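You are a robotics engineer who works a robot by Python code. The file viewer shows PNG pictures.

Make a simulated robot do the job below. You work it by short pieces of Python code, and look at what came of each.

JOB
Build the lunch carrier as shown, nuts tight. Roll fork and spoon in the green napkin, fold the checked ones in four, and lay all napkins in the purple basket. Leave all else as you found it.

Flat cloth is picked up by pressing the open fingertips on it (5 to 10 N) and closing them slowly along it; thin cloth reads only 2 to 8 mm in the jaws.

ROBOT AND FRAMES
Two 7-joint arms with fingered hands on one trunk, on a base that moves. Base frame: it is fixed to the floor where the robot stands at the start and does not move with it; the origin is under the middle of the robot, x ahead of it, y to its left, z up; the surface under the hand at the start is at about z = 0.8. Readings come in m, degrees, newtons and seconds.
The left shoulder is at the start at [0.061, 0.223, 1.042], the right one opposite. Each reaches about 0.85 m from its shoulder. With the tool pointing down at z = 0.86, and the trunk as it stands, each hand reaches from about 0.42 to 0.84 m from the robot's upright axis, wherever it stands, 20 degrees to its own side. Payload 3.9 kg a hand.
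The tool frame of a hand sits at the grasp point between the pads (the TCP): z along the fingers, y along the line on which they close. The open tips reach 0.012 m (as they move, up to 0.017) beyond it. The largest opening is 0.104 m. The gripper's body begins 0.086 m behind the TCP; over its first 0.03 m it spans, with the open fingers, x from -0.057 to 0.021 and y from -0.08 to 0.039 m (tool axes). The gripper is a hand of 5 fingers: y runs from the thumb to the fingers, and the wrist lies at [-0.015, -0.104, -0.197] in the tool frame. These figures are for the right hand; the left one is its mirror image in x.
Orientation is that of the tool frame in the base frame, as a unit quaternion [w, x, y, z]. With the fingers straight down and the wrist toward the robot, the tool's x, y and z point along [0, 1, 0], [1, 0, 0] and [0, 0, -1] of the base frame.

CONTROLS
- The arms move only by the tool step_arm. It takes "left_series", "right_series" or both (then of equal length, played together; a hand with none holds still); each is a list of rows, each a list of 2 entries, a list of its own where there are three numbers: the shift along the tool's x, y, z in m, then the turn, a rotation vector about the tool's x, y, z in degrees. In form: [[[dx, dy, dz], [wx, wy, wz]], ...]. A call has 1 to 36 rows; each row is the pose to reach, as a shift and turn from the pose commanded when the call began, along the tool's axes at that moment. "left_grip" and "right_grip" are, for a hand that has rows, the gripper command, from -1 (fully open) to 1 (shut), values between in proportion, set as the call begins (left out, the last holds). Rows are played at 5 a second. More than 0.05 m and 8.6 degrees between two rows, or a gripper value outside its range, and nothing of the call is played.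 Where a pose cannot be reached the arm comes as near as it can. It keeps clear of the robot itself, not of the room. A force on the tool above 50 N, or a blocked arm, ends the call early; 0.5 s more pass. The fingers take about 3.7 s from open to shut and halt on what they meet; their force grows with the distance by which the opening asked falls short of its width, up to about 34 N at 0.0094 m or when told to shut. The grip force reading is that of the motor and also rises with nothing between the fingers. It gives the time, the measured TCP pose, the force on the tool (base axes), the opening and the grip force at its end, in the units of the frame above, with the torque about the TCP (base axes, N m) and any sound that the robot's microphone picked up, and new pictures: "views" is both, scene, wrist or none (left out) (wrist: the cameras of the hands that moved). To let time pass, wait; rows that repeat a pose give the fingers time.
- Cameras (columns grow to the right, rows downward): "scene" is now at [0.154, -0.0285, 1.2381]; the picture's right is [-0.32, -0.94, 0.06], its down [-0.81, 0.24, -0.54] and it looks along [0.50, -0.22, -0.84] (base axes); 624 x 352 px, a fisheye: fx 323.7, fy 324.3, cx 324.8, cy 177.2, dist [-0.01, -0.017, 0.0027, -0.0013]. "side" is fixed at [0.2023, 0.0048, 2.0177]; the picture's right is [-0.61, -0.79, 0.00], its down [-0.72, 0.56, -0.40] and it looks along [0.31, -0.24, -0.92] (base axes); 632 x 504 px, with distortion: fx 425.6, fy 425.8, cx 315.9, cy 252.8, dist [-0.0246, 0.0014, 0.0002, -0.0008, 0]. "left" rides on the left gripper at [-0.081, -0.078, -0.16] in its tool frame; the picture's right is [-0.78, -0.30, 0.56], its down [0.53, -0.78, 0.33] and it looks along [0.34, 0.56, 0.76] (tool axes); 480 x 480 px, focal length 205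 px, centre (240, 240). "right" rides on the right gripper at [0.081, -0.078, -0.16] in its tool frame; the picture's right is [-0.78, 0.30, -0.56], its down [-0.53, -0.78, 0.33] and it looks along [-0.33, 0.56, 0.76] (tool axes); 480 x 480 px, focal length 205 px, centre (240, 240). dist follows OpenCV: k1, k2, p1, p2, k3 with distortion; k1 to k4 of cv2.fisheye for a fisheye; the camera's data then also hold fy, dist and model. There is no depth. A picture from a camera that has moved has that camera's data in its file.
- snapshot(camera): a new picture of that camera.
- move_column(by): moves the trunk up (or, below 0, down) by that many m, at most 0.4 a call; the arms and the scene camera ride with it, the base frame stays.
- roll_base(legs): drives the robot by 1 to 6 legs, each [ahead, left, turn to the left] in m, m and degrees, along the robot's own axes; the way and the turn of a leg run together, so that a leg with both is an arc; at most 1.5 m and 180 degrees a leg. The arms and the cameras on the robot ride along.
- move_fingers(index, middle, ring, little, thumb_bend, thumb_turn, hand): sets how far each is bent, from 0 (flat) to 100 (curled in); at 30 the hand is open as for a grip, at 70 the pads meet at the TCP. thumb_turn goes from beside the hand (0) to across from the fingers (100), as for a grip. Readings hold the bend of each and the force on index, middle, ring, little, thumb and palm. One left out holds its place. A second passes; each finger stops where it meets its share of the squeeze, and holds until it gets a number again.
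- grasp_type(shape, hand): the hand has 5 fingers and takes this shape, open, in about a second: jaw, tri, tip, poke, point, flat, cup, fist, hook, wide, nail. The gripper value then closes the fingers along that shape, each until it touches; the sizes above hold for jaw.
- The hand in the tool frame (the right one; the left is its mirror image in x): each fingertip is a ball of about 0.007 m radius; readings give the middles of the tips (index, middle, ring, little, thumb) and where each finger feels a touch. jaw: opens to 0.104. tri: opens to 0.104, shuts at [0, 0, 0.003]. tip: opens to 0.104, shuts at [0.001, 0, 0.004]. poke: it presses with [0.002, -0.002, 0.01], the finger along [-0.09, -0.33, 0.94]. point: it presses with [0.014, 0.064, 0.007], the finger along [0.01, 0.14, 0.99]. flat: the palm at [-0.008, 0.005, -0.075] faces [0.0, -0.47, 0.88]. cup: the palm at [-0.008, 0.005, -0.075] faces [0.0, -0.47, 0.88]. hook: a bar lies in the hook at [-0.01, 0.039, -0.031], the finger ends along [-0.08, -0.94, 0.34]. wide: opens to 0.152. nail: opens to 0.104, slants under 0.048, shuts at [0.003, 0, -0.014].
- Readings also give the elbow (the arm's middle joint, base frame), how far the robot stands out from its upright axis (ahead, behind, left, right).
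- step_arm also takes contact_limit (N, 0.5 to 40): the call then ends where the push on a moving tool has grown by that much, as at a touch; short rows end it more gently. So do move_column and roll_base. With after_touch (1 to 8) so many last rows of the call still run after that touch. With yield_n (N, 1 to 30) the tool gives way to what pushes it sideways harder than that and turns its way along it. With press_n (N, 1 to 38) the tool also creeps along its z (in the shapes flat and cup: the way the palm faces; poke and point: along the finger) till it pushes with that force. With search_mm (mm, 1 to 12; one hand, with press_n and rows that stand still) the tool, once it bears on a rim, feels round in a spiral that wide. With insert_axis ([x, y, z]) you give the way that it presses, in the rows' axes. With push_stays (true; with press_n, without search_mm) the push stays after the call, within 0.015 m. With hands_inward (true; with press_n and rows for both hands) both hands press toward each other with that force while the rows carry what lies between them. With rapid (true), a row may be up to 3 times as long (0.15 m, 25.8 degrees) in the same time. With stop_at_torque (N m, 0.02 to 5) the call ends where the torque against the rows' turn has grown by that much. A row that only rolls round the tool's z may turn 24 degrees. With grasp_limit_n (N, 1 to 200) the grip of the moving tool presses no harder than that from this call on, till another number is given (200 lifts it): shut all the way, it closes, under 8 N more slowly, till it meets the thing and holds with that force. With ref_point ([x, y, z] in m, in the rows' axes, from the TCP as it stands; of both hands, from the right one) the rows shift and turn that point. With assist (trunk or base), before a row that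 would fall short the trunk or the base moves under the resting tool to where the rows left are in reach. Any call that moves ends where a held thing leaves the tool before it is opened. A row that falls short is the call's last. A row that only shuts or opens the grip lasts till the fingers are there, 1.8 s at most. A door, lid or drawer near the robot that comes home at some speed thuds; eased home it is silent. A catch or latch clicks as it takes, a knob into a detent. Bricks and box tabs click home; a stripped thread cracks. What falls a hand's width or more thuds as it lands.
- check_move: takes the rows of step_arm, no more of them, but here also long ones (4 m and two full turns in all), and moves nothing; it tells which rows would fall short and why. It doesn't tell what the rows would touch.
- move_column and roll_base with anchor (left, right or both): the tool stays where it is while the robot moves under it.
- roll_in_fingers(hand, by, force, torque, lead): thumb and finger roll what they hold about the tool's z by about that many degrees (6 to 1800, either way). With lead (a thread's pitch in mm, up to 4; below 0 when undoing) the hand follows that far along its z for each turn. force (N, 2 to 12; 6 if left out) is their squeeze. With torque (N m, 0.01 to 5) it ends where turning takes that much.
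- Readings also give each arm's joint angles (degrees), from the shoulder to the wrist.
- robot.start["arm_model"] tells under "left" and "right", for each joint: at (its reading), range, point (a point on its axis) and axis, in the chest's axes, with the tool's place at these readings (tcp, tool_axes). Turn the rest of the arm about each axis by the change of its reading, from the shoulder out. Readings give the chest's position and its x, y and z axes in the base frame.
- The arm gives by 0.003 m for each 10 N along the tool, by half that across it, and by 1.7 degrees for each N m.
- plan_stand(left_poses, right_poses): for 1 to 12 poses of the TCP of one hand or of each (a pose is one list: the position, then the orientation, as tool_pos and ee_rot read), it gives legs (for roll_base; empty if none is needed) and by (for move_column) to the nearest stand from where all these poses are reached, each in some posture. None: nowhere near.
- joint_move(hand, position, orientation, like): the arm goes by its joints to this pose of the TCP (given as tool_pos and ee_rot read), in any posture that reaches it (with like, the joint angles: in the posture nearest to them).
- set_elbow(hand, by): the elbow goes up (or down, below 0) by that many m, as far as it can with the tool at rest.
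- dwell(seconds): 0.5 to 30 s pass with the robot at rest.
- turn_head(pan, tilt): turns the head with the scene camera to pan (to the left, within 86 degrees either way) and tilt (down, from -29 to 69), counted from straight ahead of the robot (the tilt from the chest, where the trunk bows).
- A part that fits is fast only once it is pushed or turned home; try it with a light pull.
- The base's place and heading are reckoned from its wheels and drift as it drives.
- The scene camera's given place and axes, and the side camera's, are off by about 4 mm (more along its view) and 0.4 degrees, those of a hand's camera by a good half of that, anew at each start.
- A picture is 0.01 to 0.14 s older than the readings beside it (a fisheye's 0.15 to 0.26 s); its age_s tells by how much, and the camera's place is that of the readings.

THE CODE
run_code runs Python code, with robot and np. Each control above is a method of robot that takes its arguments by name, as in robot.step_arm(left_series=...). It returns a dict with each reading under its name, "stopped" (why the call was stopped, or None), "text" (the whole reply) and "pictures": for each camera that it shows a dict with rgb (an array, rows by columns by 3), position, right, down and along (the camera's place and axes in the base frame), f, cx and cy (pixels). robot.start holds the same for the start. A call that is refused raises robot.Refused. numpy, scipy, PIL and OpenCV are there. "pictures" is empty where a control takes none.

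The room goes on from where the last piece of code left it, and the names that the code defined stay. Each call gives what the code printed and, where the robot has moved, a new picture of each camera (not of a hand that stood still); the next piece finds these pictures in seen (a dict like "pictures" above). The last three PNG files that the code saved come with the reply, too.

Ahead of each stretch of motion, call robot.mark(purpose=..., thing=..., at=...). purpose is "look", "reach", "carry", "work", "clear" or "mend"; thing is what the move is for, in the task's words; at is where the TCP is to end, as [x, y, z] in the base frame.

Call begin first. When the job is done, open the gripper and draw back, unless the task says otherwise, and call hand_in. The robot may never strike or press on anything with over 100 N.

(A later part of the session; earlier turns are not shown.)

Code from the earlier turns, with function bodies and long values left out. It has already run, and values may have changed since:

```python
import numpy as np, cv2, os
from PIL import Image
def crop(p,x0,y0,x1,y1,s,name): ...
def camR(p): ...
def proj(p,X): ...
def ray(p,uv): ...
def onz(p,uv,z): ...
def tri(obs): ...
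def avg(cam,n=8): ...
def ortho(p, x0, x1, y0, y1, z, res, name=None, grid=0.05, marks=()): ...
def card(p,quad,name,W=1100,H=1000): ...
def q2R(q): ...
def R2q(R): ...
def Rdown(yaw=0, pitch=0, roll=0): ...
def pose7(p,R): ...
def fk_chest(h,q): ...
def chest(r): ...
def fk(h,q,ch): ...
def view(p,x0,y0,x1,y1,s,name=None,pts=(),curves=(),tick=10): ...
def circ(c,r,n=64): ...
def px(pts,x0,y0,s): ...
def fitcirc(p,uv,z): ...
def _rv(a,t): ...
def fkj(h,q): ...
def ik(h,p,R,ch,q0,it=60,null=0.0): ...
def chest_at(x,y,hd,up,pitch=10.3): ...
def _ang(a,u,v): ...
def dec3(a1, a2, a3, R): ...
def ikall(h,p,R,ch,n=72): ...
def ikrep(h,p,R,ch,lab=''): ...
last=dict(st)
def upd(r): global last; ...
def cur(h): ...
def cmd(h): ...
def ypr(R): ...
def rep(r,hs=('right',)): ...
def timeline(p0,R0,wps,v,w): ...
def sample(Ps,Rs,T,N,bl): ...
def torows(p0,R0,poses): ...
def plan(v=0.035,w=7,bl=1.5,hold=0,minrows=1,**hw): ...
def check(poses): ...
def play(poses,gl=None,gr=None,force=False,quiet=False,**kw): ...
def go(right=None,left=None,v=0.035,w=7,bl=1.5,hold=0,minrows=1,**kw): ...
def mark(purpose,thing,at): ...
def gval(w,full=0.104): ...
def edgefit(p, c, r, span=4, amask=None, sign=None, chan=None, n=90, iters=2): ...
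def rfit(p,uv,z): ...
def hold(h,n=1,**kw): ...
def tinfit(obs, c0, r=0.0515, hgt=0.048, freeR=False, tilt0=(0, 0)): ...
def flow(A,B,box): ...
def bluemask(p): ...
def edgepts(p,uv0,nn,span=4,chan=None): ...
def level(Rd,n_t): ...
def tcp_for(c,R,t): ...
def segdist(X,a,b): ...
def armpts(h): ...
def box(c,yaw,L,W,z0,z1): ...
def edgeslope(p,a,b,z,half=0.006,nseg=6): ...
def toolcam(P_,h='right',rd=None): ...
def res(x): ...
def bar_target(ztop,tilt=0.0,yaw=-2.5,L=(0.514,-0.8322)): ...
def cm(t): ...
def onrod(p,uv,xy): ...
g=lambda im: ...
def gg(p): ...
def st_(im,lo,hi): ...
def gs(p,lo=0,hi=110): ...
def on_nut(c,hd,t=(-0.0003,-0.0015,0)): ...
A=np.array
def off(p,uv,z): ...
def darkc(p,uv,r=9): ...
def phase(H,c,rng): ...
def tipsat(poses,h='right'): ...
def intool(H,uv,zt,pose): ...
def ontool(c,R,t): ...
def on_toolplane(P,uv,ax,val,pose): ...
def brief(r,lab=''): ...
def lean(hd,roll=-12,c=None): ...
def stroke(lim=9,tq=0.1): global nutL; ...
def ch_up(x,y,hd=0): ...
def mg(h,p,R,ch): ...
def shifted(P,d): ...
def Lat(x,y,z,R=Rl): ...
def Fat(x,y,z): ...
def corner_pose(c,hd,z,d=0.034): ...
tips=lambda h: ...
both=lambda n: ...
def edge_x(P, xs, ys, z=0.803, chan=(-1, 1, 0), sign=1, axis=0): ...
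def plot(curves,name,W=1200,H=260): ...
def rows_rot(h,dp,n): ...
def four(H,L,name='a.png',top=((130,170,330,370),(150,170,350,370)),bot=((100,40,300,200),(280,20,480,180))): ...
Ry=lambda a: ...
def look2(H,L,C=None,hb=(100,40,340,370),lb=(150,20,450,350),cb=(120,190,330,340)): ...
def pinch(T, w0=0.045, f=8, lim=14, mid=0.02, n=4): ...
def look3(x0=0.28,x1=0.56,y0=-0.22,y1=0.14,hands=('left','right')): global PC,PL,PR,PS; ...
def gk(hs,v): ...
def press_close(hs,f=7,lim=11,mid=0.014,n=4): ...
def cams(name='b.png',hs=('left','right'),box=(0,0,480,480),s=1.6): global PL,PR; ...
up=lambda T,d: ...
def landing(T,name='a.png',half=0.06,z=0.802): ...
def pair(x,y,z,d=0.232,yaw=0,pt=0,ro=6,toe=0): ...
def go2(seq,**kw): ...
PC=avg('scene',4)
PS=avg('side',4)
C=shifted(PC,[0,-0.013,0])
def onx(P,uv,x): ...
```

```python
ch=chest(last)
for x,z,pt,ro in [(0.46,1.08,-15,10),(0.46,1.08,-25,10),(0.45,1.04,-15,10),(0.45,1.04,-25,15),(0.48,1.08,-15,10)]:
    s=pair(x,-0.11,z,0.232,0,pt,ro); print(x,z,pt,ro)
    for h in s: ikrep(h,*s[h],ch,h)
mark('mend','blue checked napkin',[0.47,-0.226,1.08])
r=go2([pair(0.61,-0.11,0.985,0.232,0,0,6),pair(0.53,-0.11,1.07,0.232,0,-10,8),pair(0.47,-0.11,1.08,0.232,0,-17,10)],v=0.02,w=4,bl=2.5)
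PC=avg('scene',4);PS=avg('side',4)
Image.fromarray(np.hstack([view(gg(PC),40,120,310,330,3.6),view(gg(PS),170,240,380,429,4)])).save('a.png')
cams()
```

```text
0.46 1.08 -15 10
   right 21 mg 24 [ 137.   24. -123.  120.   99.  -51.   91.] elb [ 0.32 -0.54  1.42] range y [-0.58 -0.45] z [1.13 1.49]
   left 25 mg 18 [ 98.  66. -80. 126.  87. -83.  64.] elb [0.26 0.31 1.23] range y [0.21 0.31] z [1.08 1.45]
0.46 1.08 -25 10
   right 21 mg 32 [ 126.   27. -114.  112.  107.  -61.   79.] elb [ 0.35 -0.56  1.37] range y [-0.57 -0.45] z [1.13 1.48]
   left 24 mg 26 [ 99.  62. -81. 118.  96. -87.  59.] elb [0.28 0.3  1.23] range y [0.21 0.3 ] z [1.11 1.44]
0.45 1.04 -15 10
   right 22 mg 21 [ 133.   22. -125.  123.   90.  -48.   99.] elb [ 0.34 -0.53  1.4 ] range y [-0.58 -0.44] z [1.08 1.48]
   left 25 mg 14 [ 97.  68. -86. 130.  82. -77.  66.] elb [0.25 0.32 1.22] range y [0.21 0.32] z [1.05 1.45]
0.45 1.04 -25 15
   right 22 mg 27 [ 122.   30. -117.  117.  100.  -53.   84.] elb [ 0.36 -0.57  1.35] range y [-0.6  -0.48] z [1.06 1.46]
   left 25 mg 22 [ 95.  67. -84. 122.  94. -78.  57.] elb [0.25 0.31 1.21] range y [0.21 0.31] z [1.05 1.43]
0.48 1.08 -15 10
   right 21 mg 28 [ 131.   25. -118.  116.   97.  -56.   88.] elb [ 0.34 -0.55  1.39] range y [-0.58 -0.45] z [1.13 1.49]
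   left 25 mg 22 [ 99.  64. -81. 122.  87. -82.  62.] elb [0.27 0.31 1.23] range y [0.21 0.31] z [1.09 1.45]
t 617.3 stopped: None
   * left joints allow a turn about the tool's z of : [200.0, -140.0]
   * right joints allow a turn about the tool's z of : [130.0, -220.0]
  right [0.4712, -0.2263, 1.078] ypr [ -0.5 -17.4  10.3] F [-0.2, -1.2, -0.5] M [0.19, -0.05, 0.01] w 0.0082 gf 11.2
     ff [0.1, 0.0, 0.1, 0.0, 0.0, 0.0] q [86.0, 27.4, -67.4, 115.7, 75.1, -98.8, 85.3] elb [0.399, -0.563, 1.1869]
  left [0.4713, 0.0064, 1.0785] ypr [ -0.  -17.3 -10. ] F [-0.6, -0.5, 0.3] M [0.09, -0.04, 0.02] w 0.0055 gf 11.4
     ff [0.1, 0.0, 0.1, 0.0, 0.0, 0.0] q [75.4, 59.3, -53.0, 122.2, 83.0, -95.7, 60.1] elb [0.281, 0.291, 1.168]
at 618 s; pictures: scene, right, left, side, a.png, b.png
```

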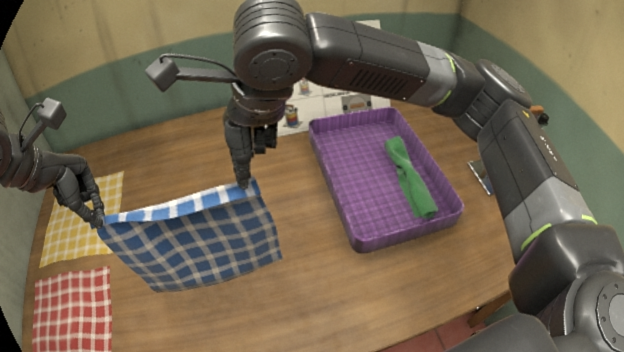

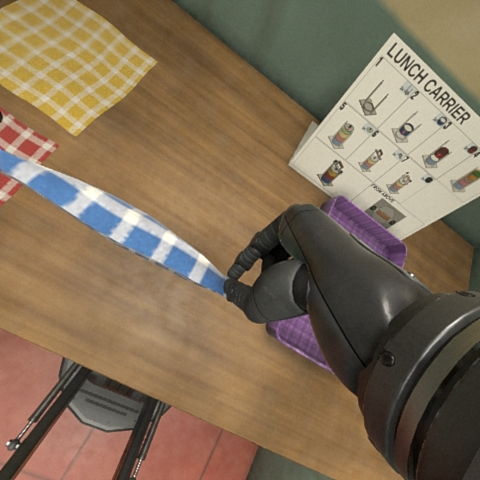

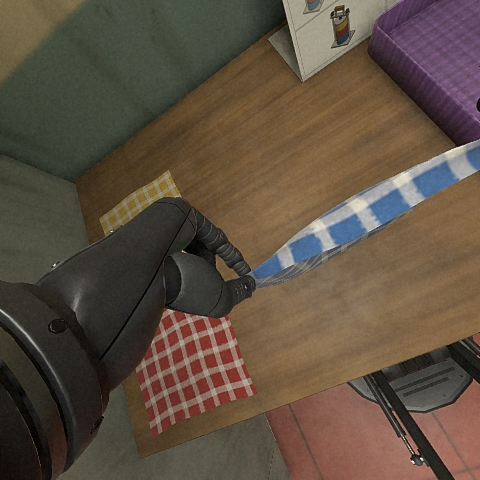

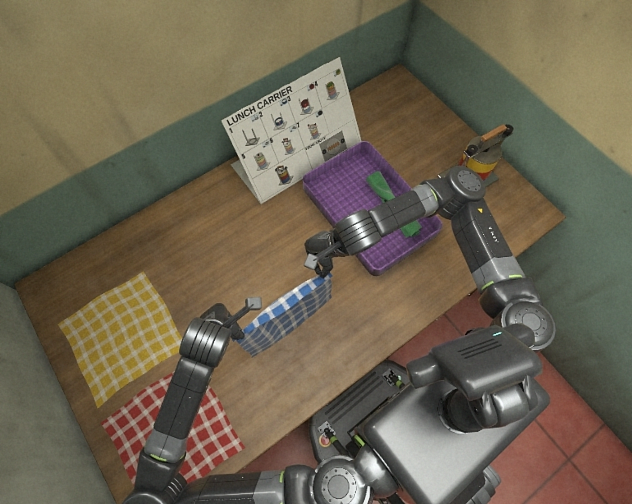

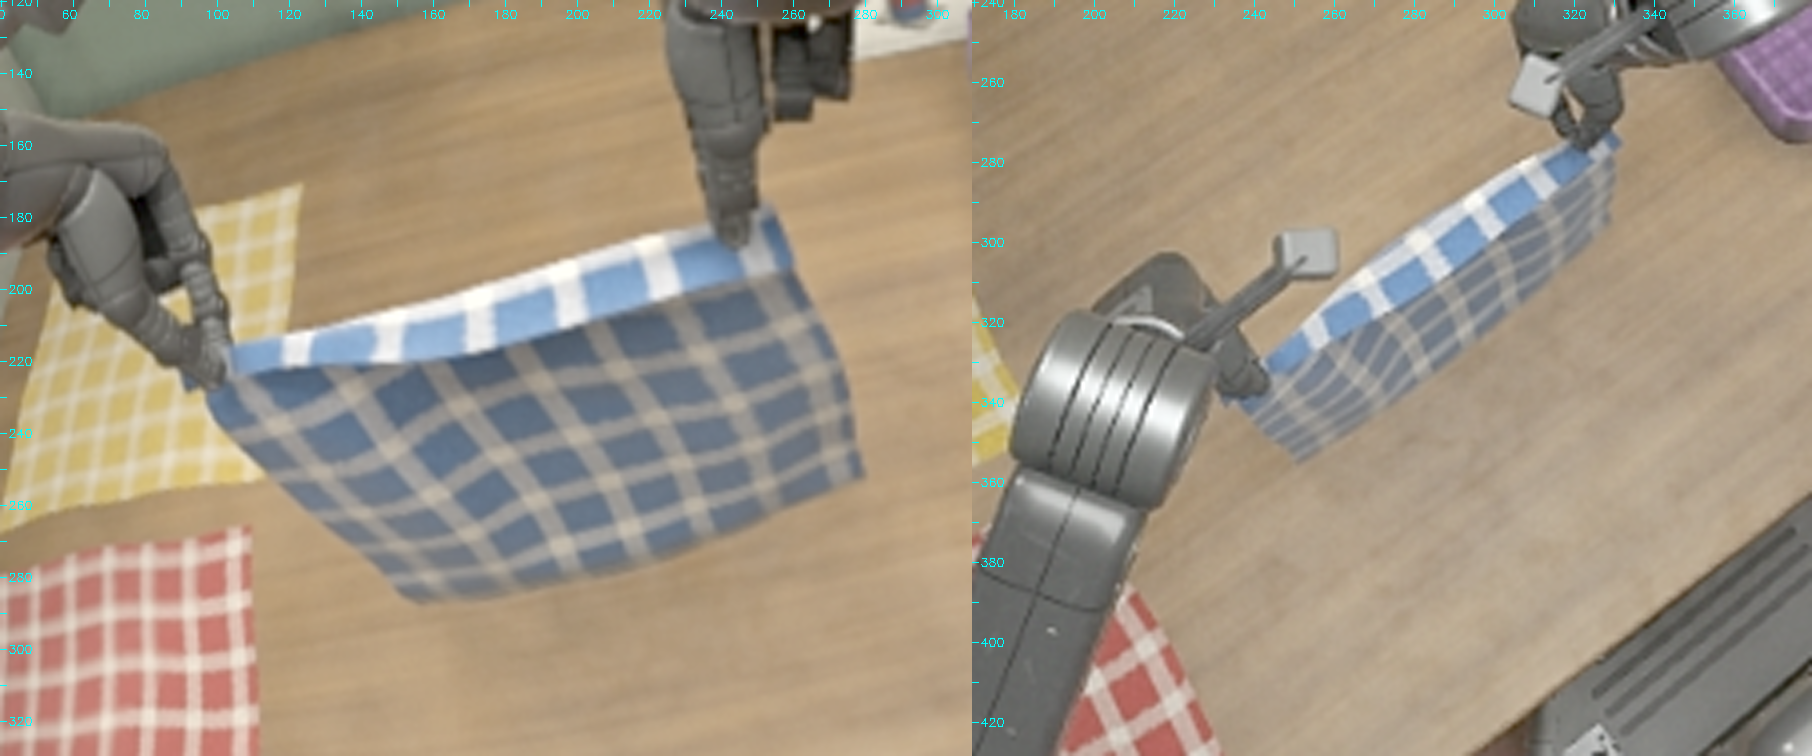

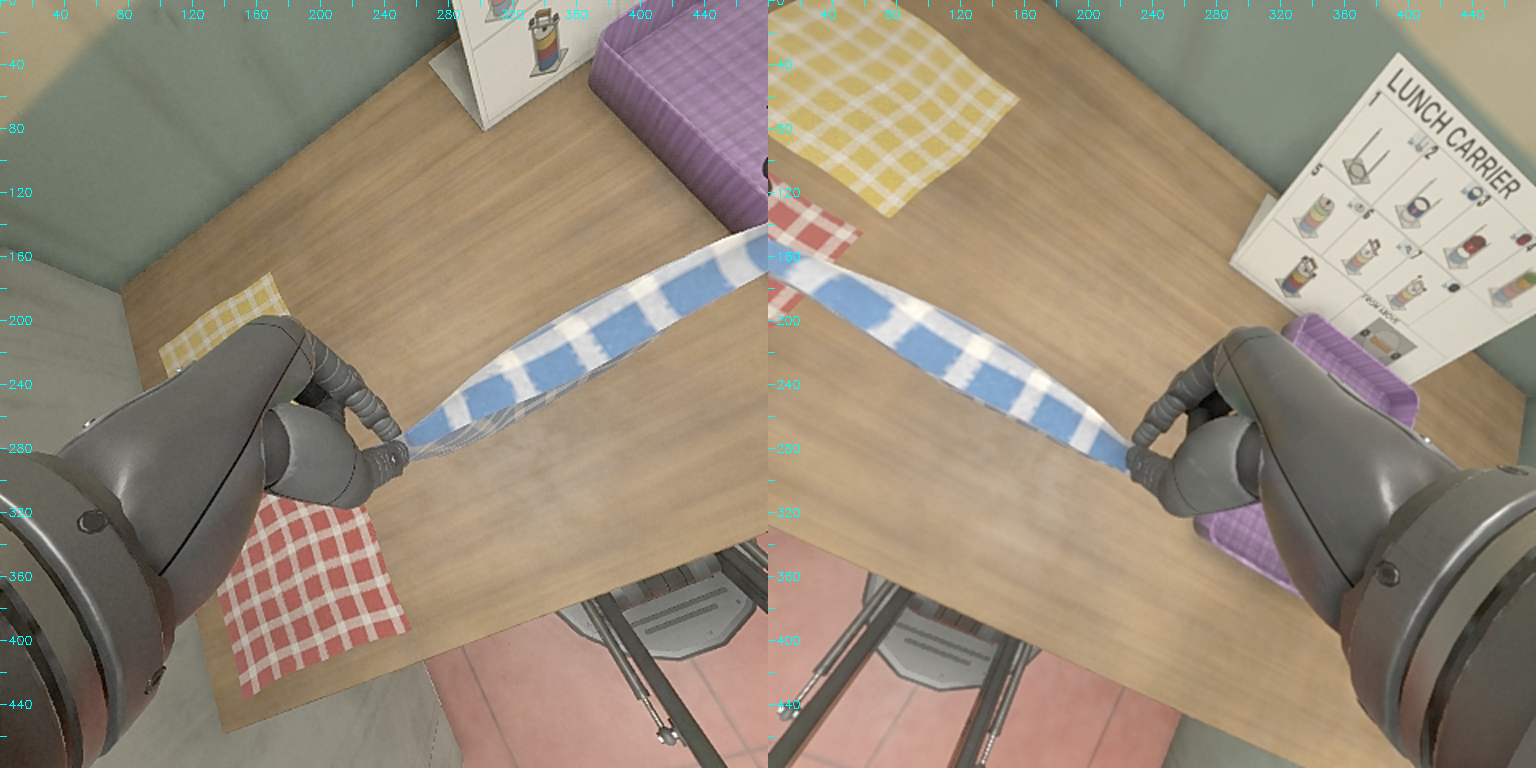

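```python
PC=avg('scene',12);PS=avg('side',12)
C=shifted(PC,[0,-0.013,0]);S=shifted(PS,[-0.003,-0.007,0])
print(tri([(C,A([153,286.5])),(S,A([251,355.]))]),tri([(C,A([279.5,252])),(S,A([329,294.]))]))
print(proj(C,cur('right')[0]),proj(C,cur('left')[0]),proj(S,cur('right')[0]),proj(S,cur('left')[0]))
Image.fromarray(np.vstack([view(gs(PC,10,150),120,220,300,305,8),view(gs(PS,10,170),225,265,345,365,12)])).save('a.png')
```

```text
(array([0.4684, 0.0119, 0.8473]), [array([-0.2,  0.4]), array([-0. , -0.4])]) (array([ 0.4713, -0.2615,  0.8561]), [array([-0.2,  0.3]), array([ 0.1, -0.2])])
[238.5803 182.6542] [ 95.2673 220.335 ] [320.0999 273.592 ] [237.7222 333.7234]
at 618 s; pictures: a.png
```

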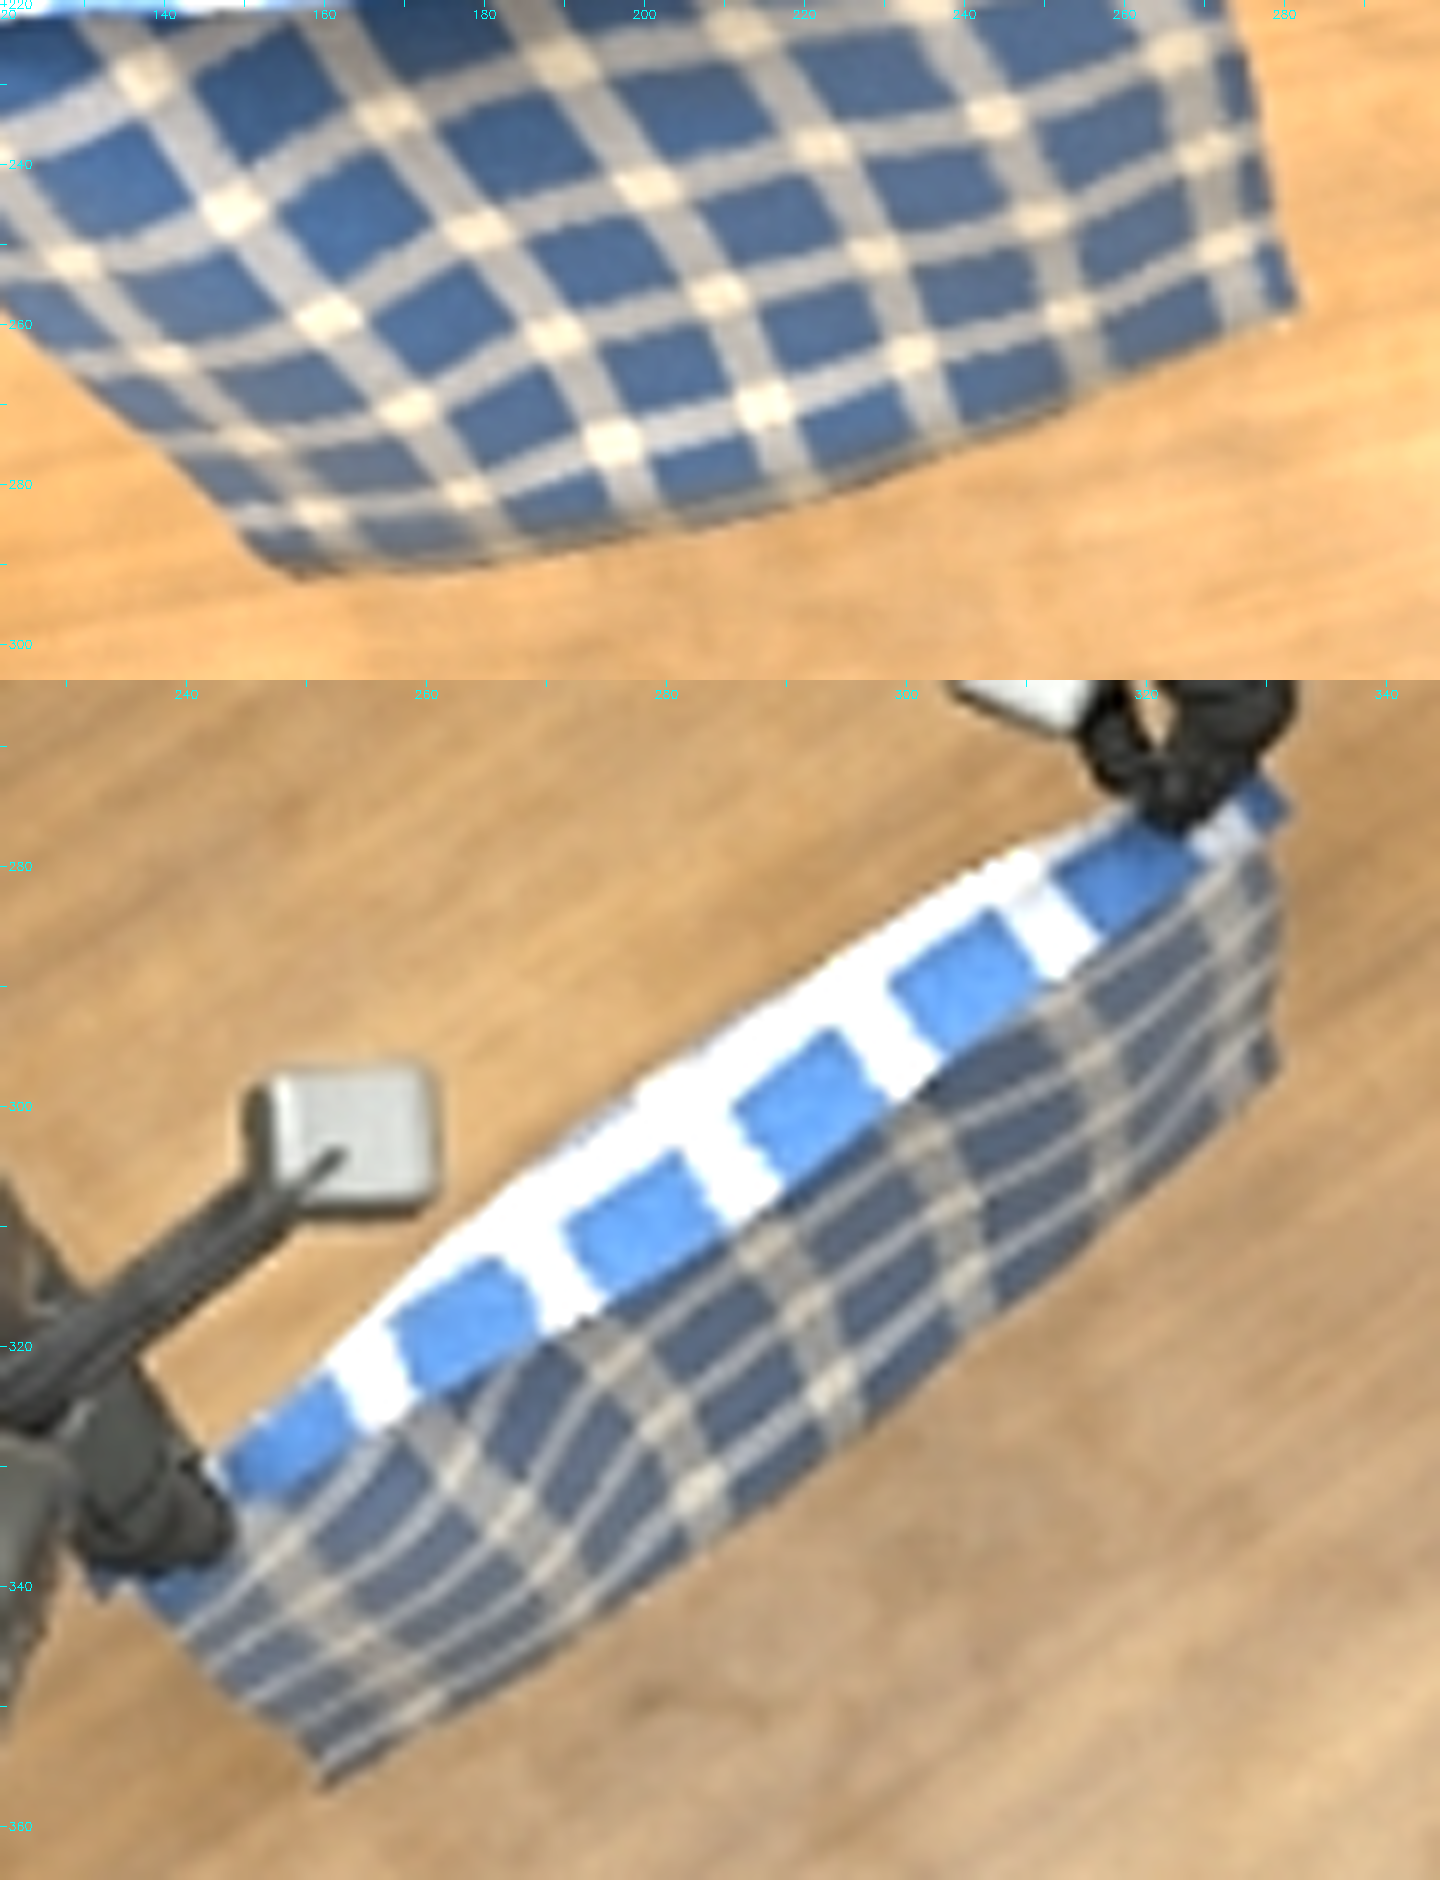

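```python
mark('work','blue checked napkin',[0.44,-0.226,0.895])
r=go2([pair(0.55,-0.11,1.078,0.232,0,-10,8),pair(0.60,-0.11,1.062,0.232,0,-6,6),pair(0.585,-0.11,1.032,0.232,0,-6,6),pair(0.515,-0.11,0.965,0.232,0,-10,6),pair(0.44,-0.11,0.895,0.232,0,-18,8)],v=0.016,w=4,bl=2)
look3(0.38,0.70,-0.30,0.08)
```

```text
t 623.1 stopped: None
   * left joints allow a turn about the tool's z of : [220.0, -110.0]
   * right joints allow a turn about the tool's z of : [100.0, -230.0]
  right [0.4395, -0.2256, 0.8934] ypr [ -0.5 -18.1   8. ] F [0.0, -0.7, -0.2] M [0.11, -0.03, 0.02] w 0.0082 gf 10.7
     ff [0.0, 0.0, 0.0, 0.0, 0.1, 0.0] q [67.1, 29.5, -83.2, 119.9, 50.5, -87.1, 89.3] elb [0.37, -0.573, 1.087]
  left [0.441, 0.0063, 0.8933] ypr [ -0.3 -17.9  -7.8] F [-0.6, -0.2, 0.2] M [0.05, -0.04, 0.01] w 0.0055 gf 10.9
     ff [0.0, 0.0, 0.0, 0.1, 0.1, 0.0] q [52.2, 63.5, -65.2, 127.4, 57.3, -75.5, 62.8] elb [0.235, 0.303, 1.11]
at 623 s; pictures: scene, right, left, side, a.png, b.png
```

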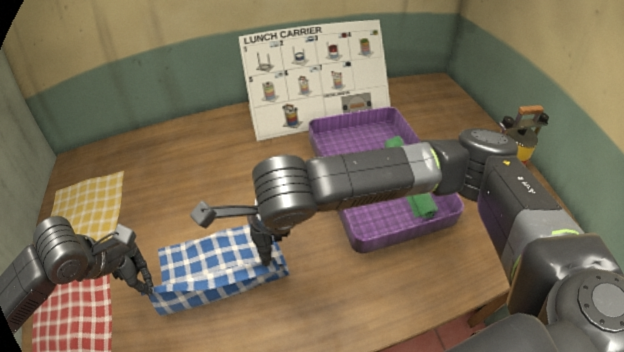

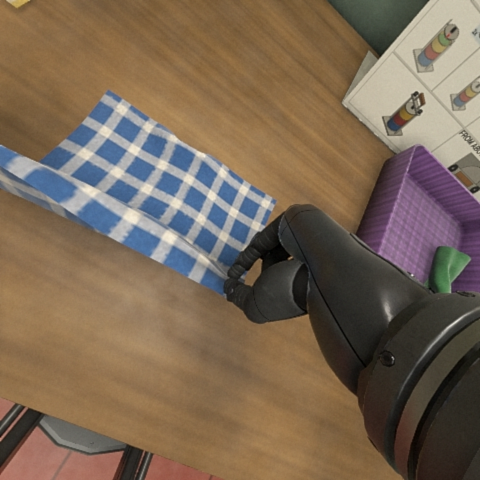

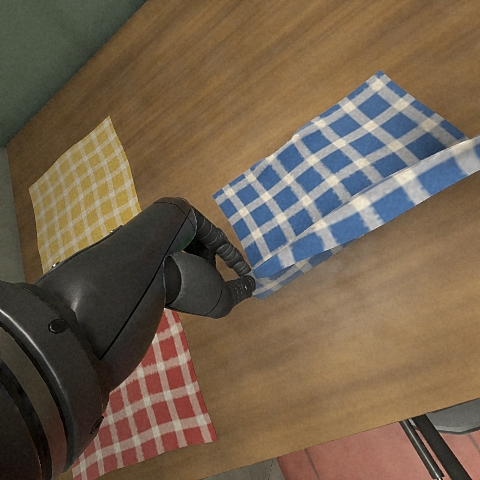

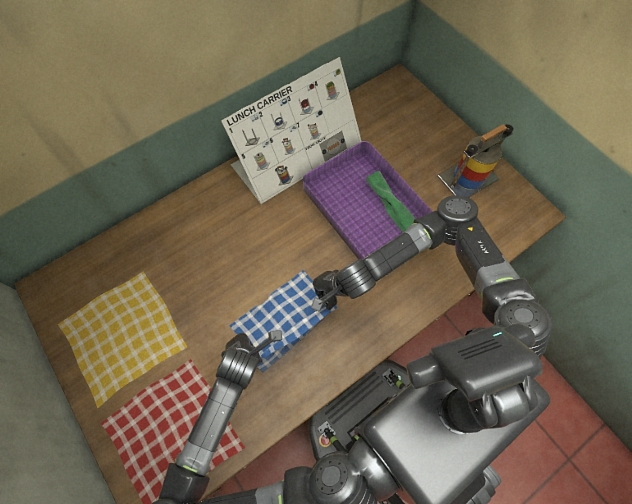

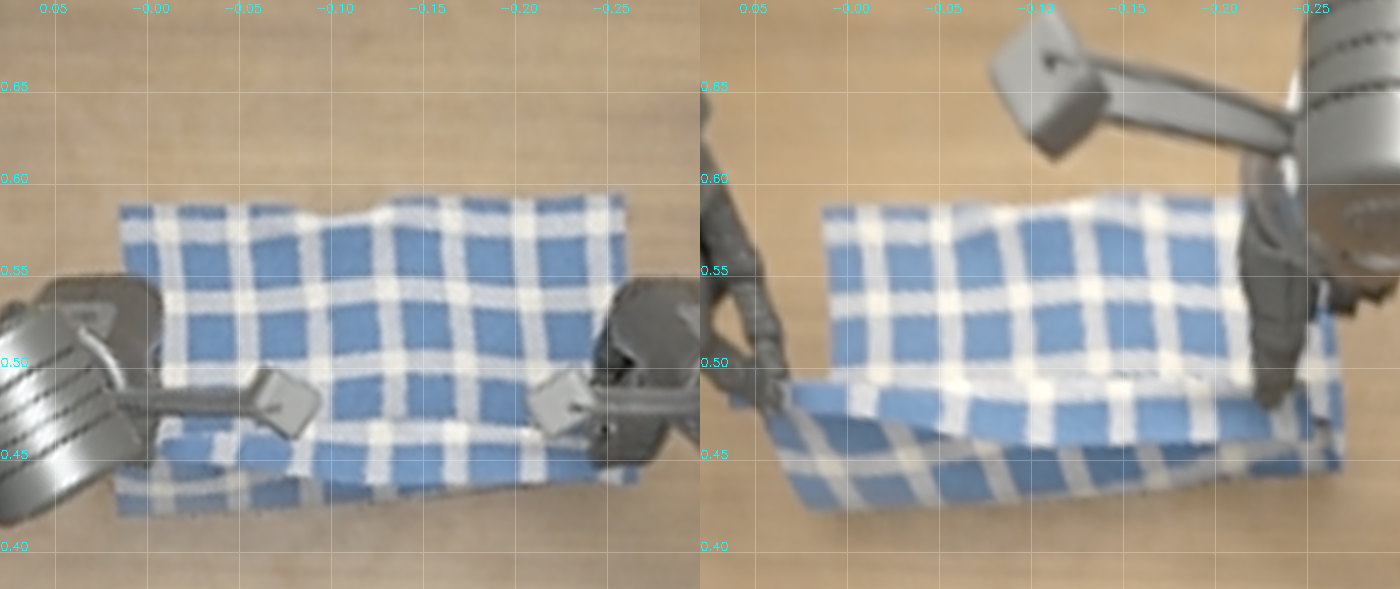

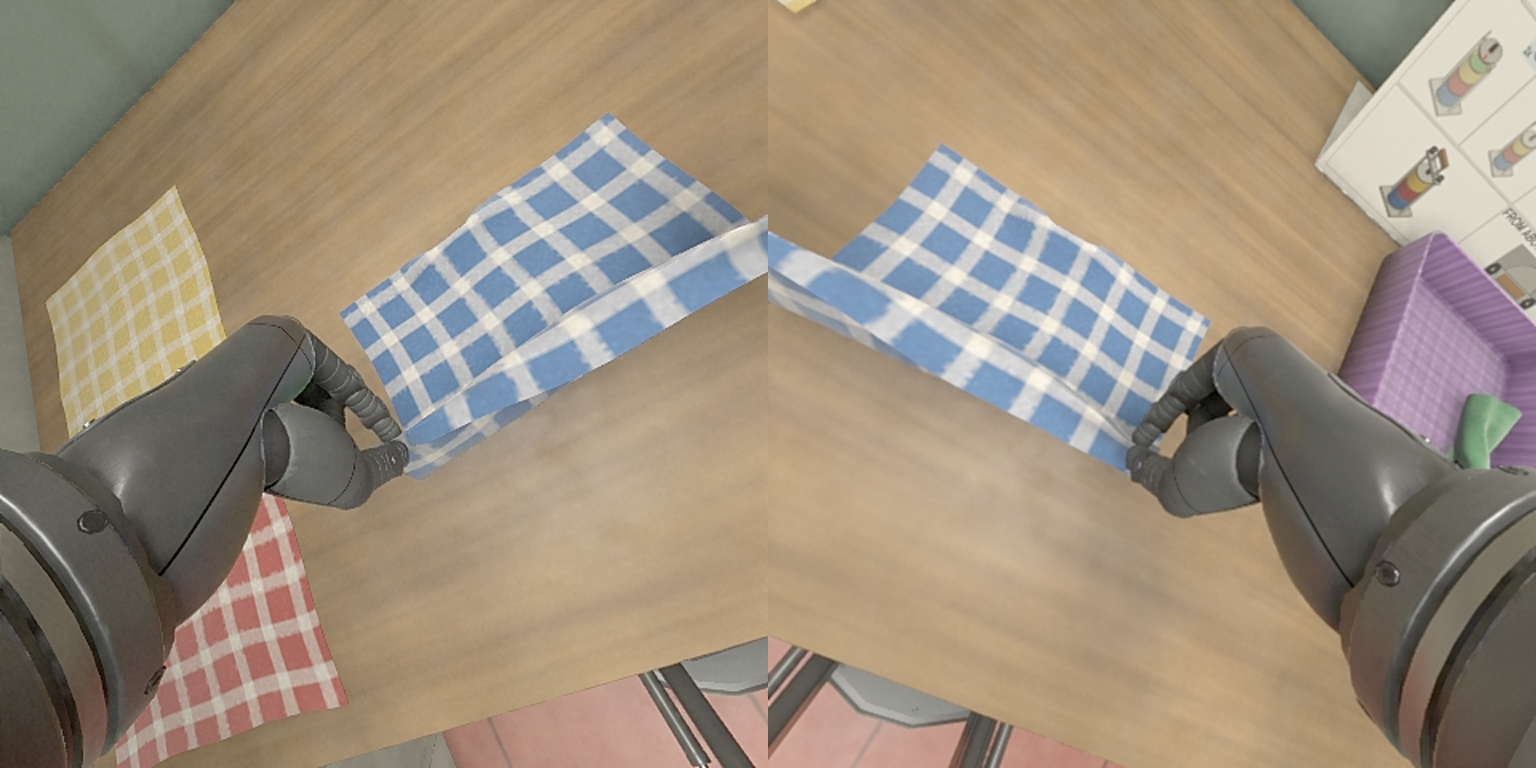

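```python
mark('work','blue checked napkin',[0.561,-0.24,0.818])
r=go2([pair(0.49,-0.117,0.875,0.232,0,-16,7),pair(0.542,-0.123,0.843,0.232,0,-13,6),pair(0.561,-0.124,0.818,0.232,0,-12,5)],v=0.012,w=4,bl=2)
look3(0.40,0.68,-0.30,0.06)
```

```text
t 626.4 stopped: None
   * left joints allow a turn about the tool's z of : [140.0, -160.0]
   * right joints allow a turn about the tool's z of : [110.0, -130.0]
  right [0.56, -0.2402, 0.8153] ypr [ -0.5 -12.4   5.5] F [-0.1, -0.8, -0.1] M [0.13, -0.02, 0.03] w 0.0082 gf 11.0
     ff [0.0, 0.0, 0.0, 0.1, 0.0, 0.0] q [64.3, 25.0, -86.1, 93.6, 42.9, -71.2, 75.4] elb [0.373, -0.549, 1.069]
  left [0.5619, -0.0079, 0.8163] ypr [  0.1 -12.   -5. ] F [-0.5, -0.3, 0.3] M [0.04, -0.03, 0.01] w 0.0055 gf 10.2
     ff [0.0, 0.0, 0.0, 0.0, 0.0, 0.0] q [52.5, 47.0, -69.9, 100.6, 45.7, -66.3, 55.7] elb [0.293, 0.244, 1.063]
at 626 s; pictures: scene, right, left, side, a.png, b.png
```

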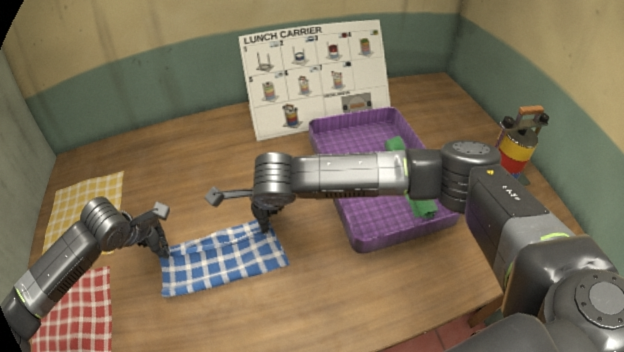

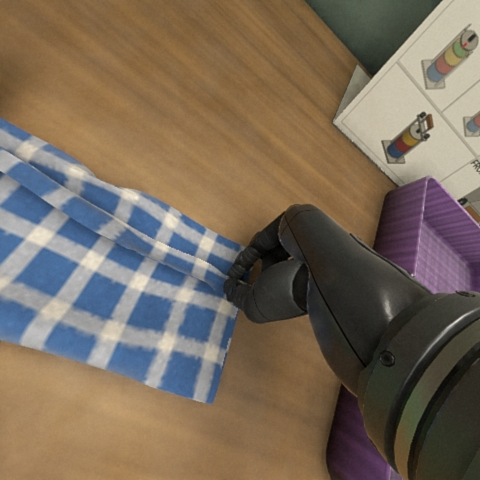

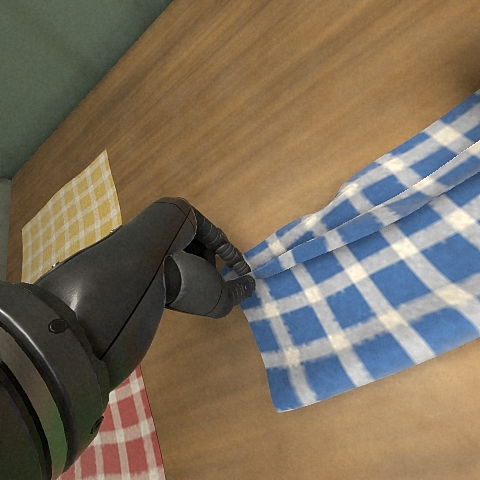

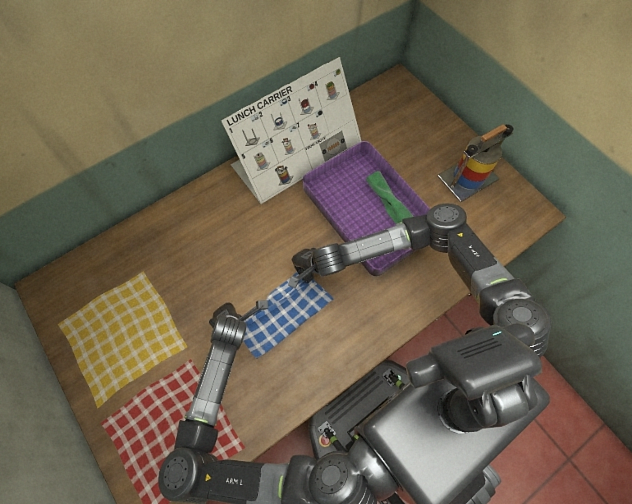

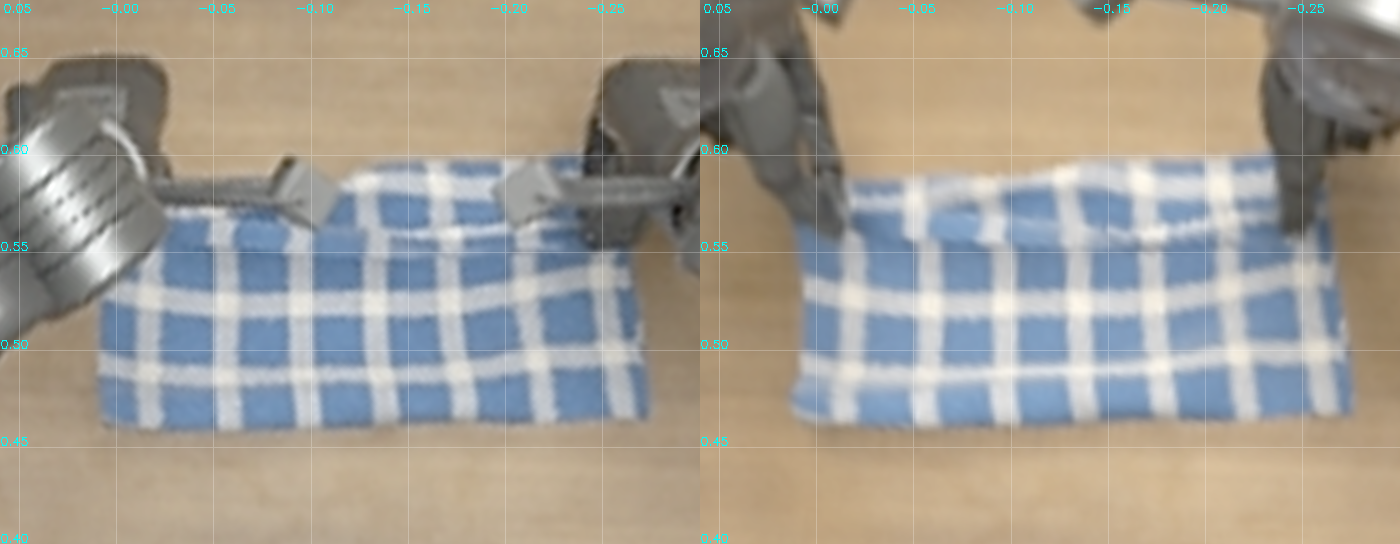

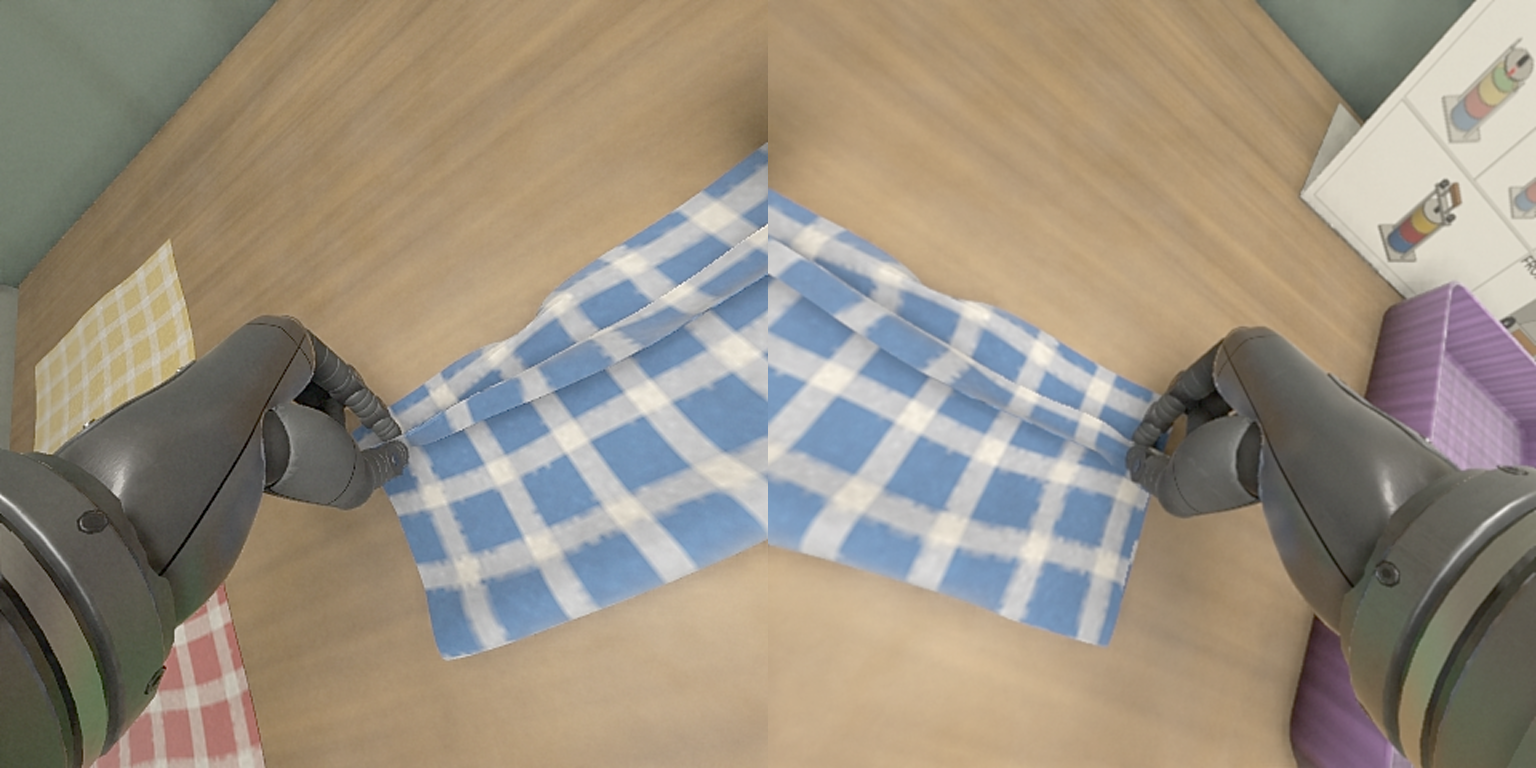

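```python
mark('clear','blue checked napkin',[0.60,-0.24,0.84])
r=go2([pair(0.564,-0.124,0.819,0.232,0,-12,5)],minrows=5,gl=gval(0.024),gr=gval(0.024),quiet=True)
cams('c.png',box=(0,130,300,430),s=2.6)
r=go2([pair(0.585,-0.124,0.819,0.232,0,-10,5),pair(0.606,-0.124,0.824,0.232,0,-8,5),pair(0.615,-0.124,0.85,0.236,0,-6,5)],v=0.008)
look3(0.40,0.68,-0.30,0.06)
```

```text
t 631.3 stopped: None
   * left joints allow a turn about the tool's z of : [120.0, -140.0]
   * right joints allow a turn about the tool's z of : [100.0, -120.0]
  right [0.6147, -0.2427, 0.8475] ypr [-0.2 -6.3  4.9] F [-0.4, -0.5, -0.3] M [0.08, -0.09, 0.01] w 0.0211 gf 0.1
     ff [0.0, 0.0, 0.1, 0.0, 0.1, 0.0] q [68.3, 23.3, -85.0, 88.4, 41.5, -69.3, 72.8] elb [0.386, -0.54, 1.086]
  left [0.6163, -0.0064, 0.8484] ypr [ 0.  -6.2 -4.9] F [-0.4, -0.1, 0.1] M [0.01, -0.01, 0.01] w 0.0242 gf 0.1
     ff [0.1, 0.1, 0.0, 0.0, 0.0, 0.0] q [57.1, 44.3, -68.8, 95.1, 45.0, -64.7, 53.3] elb [0.312, 0.233, 1.072]
at 631 s; pictures: scene, right, left, side, c.png, a.png, b.png
```

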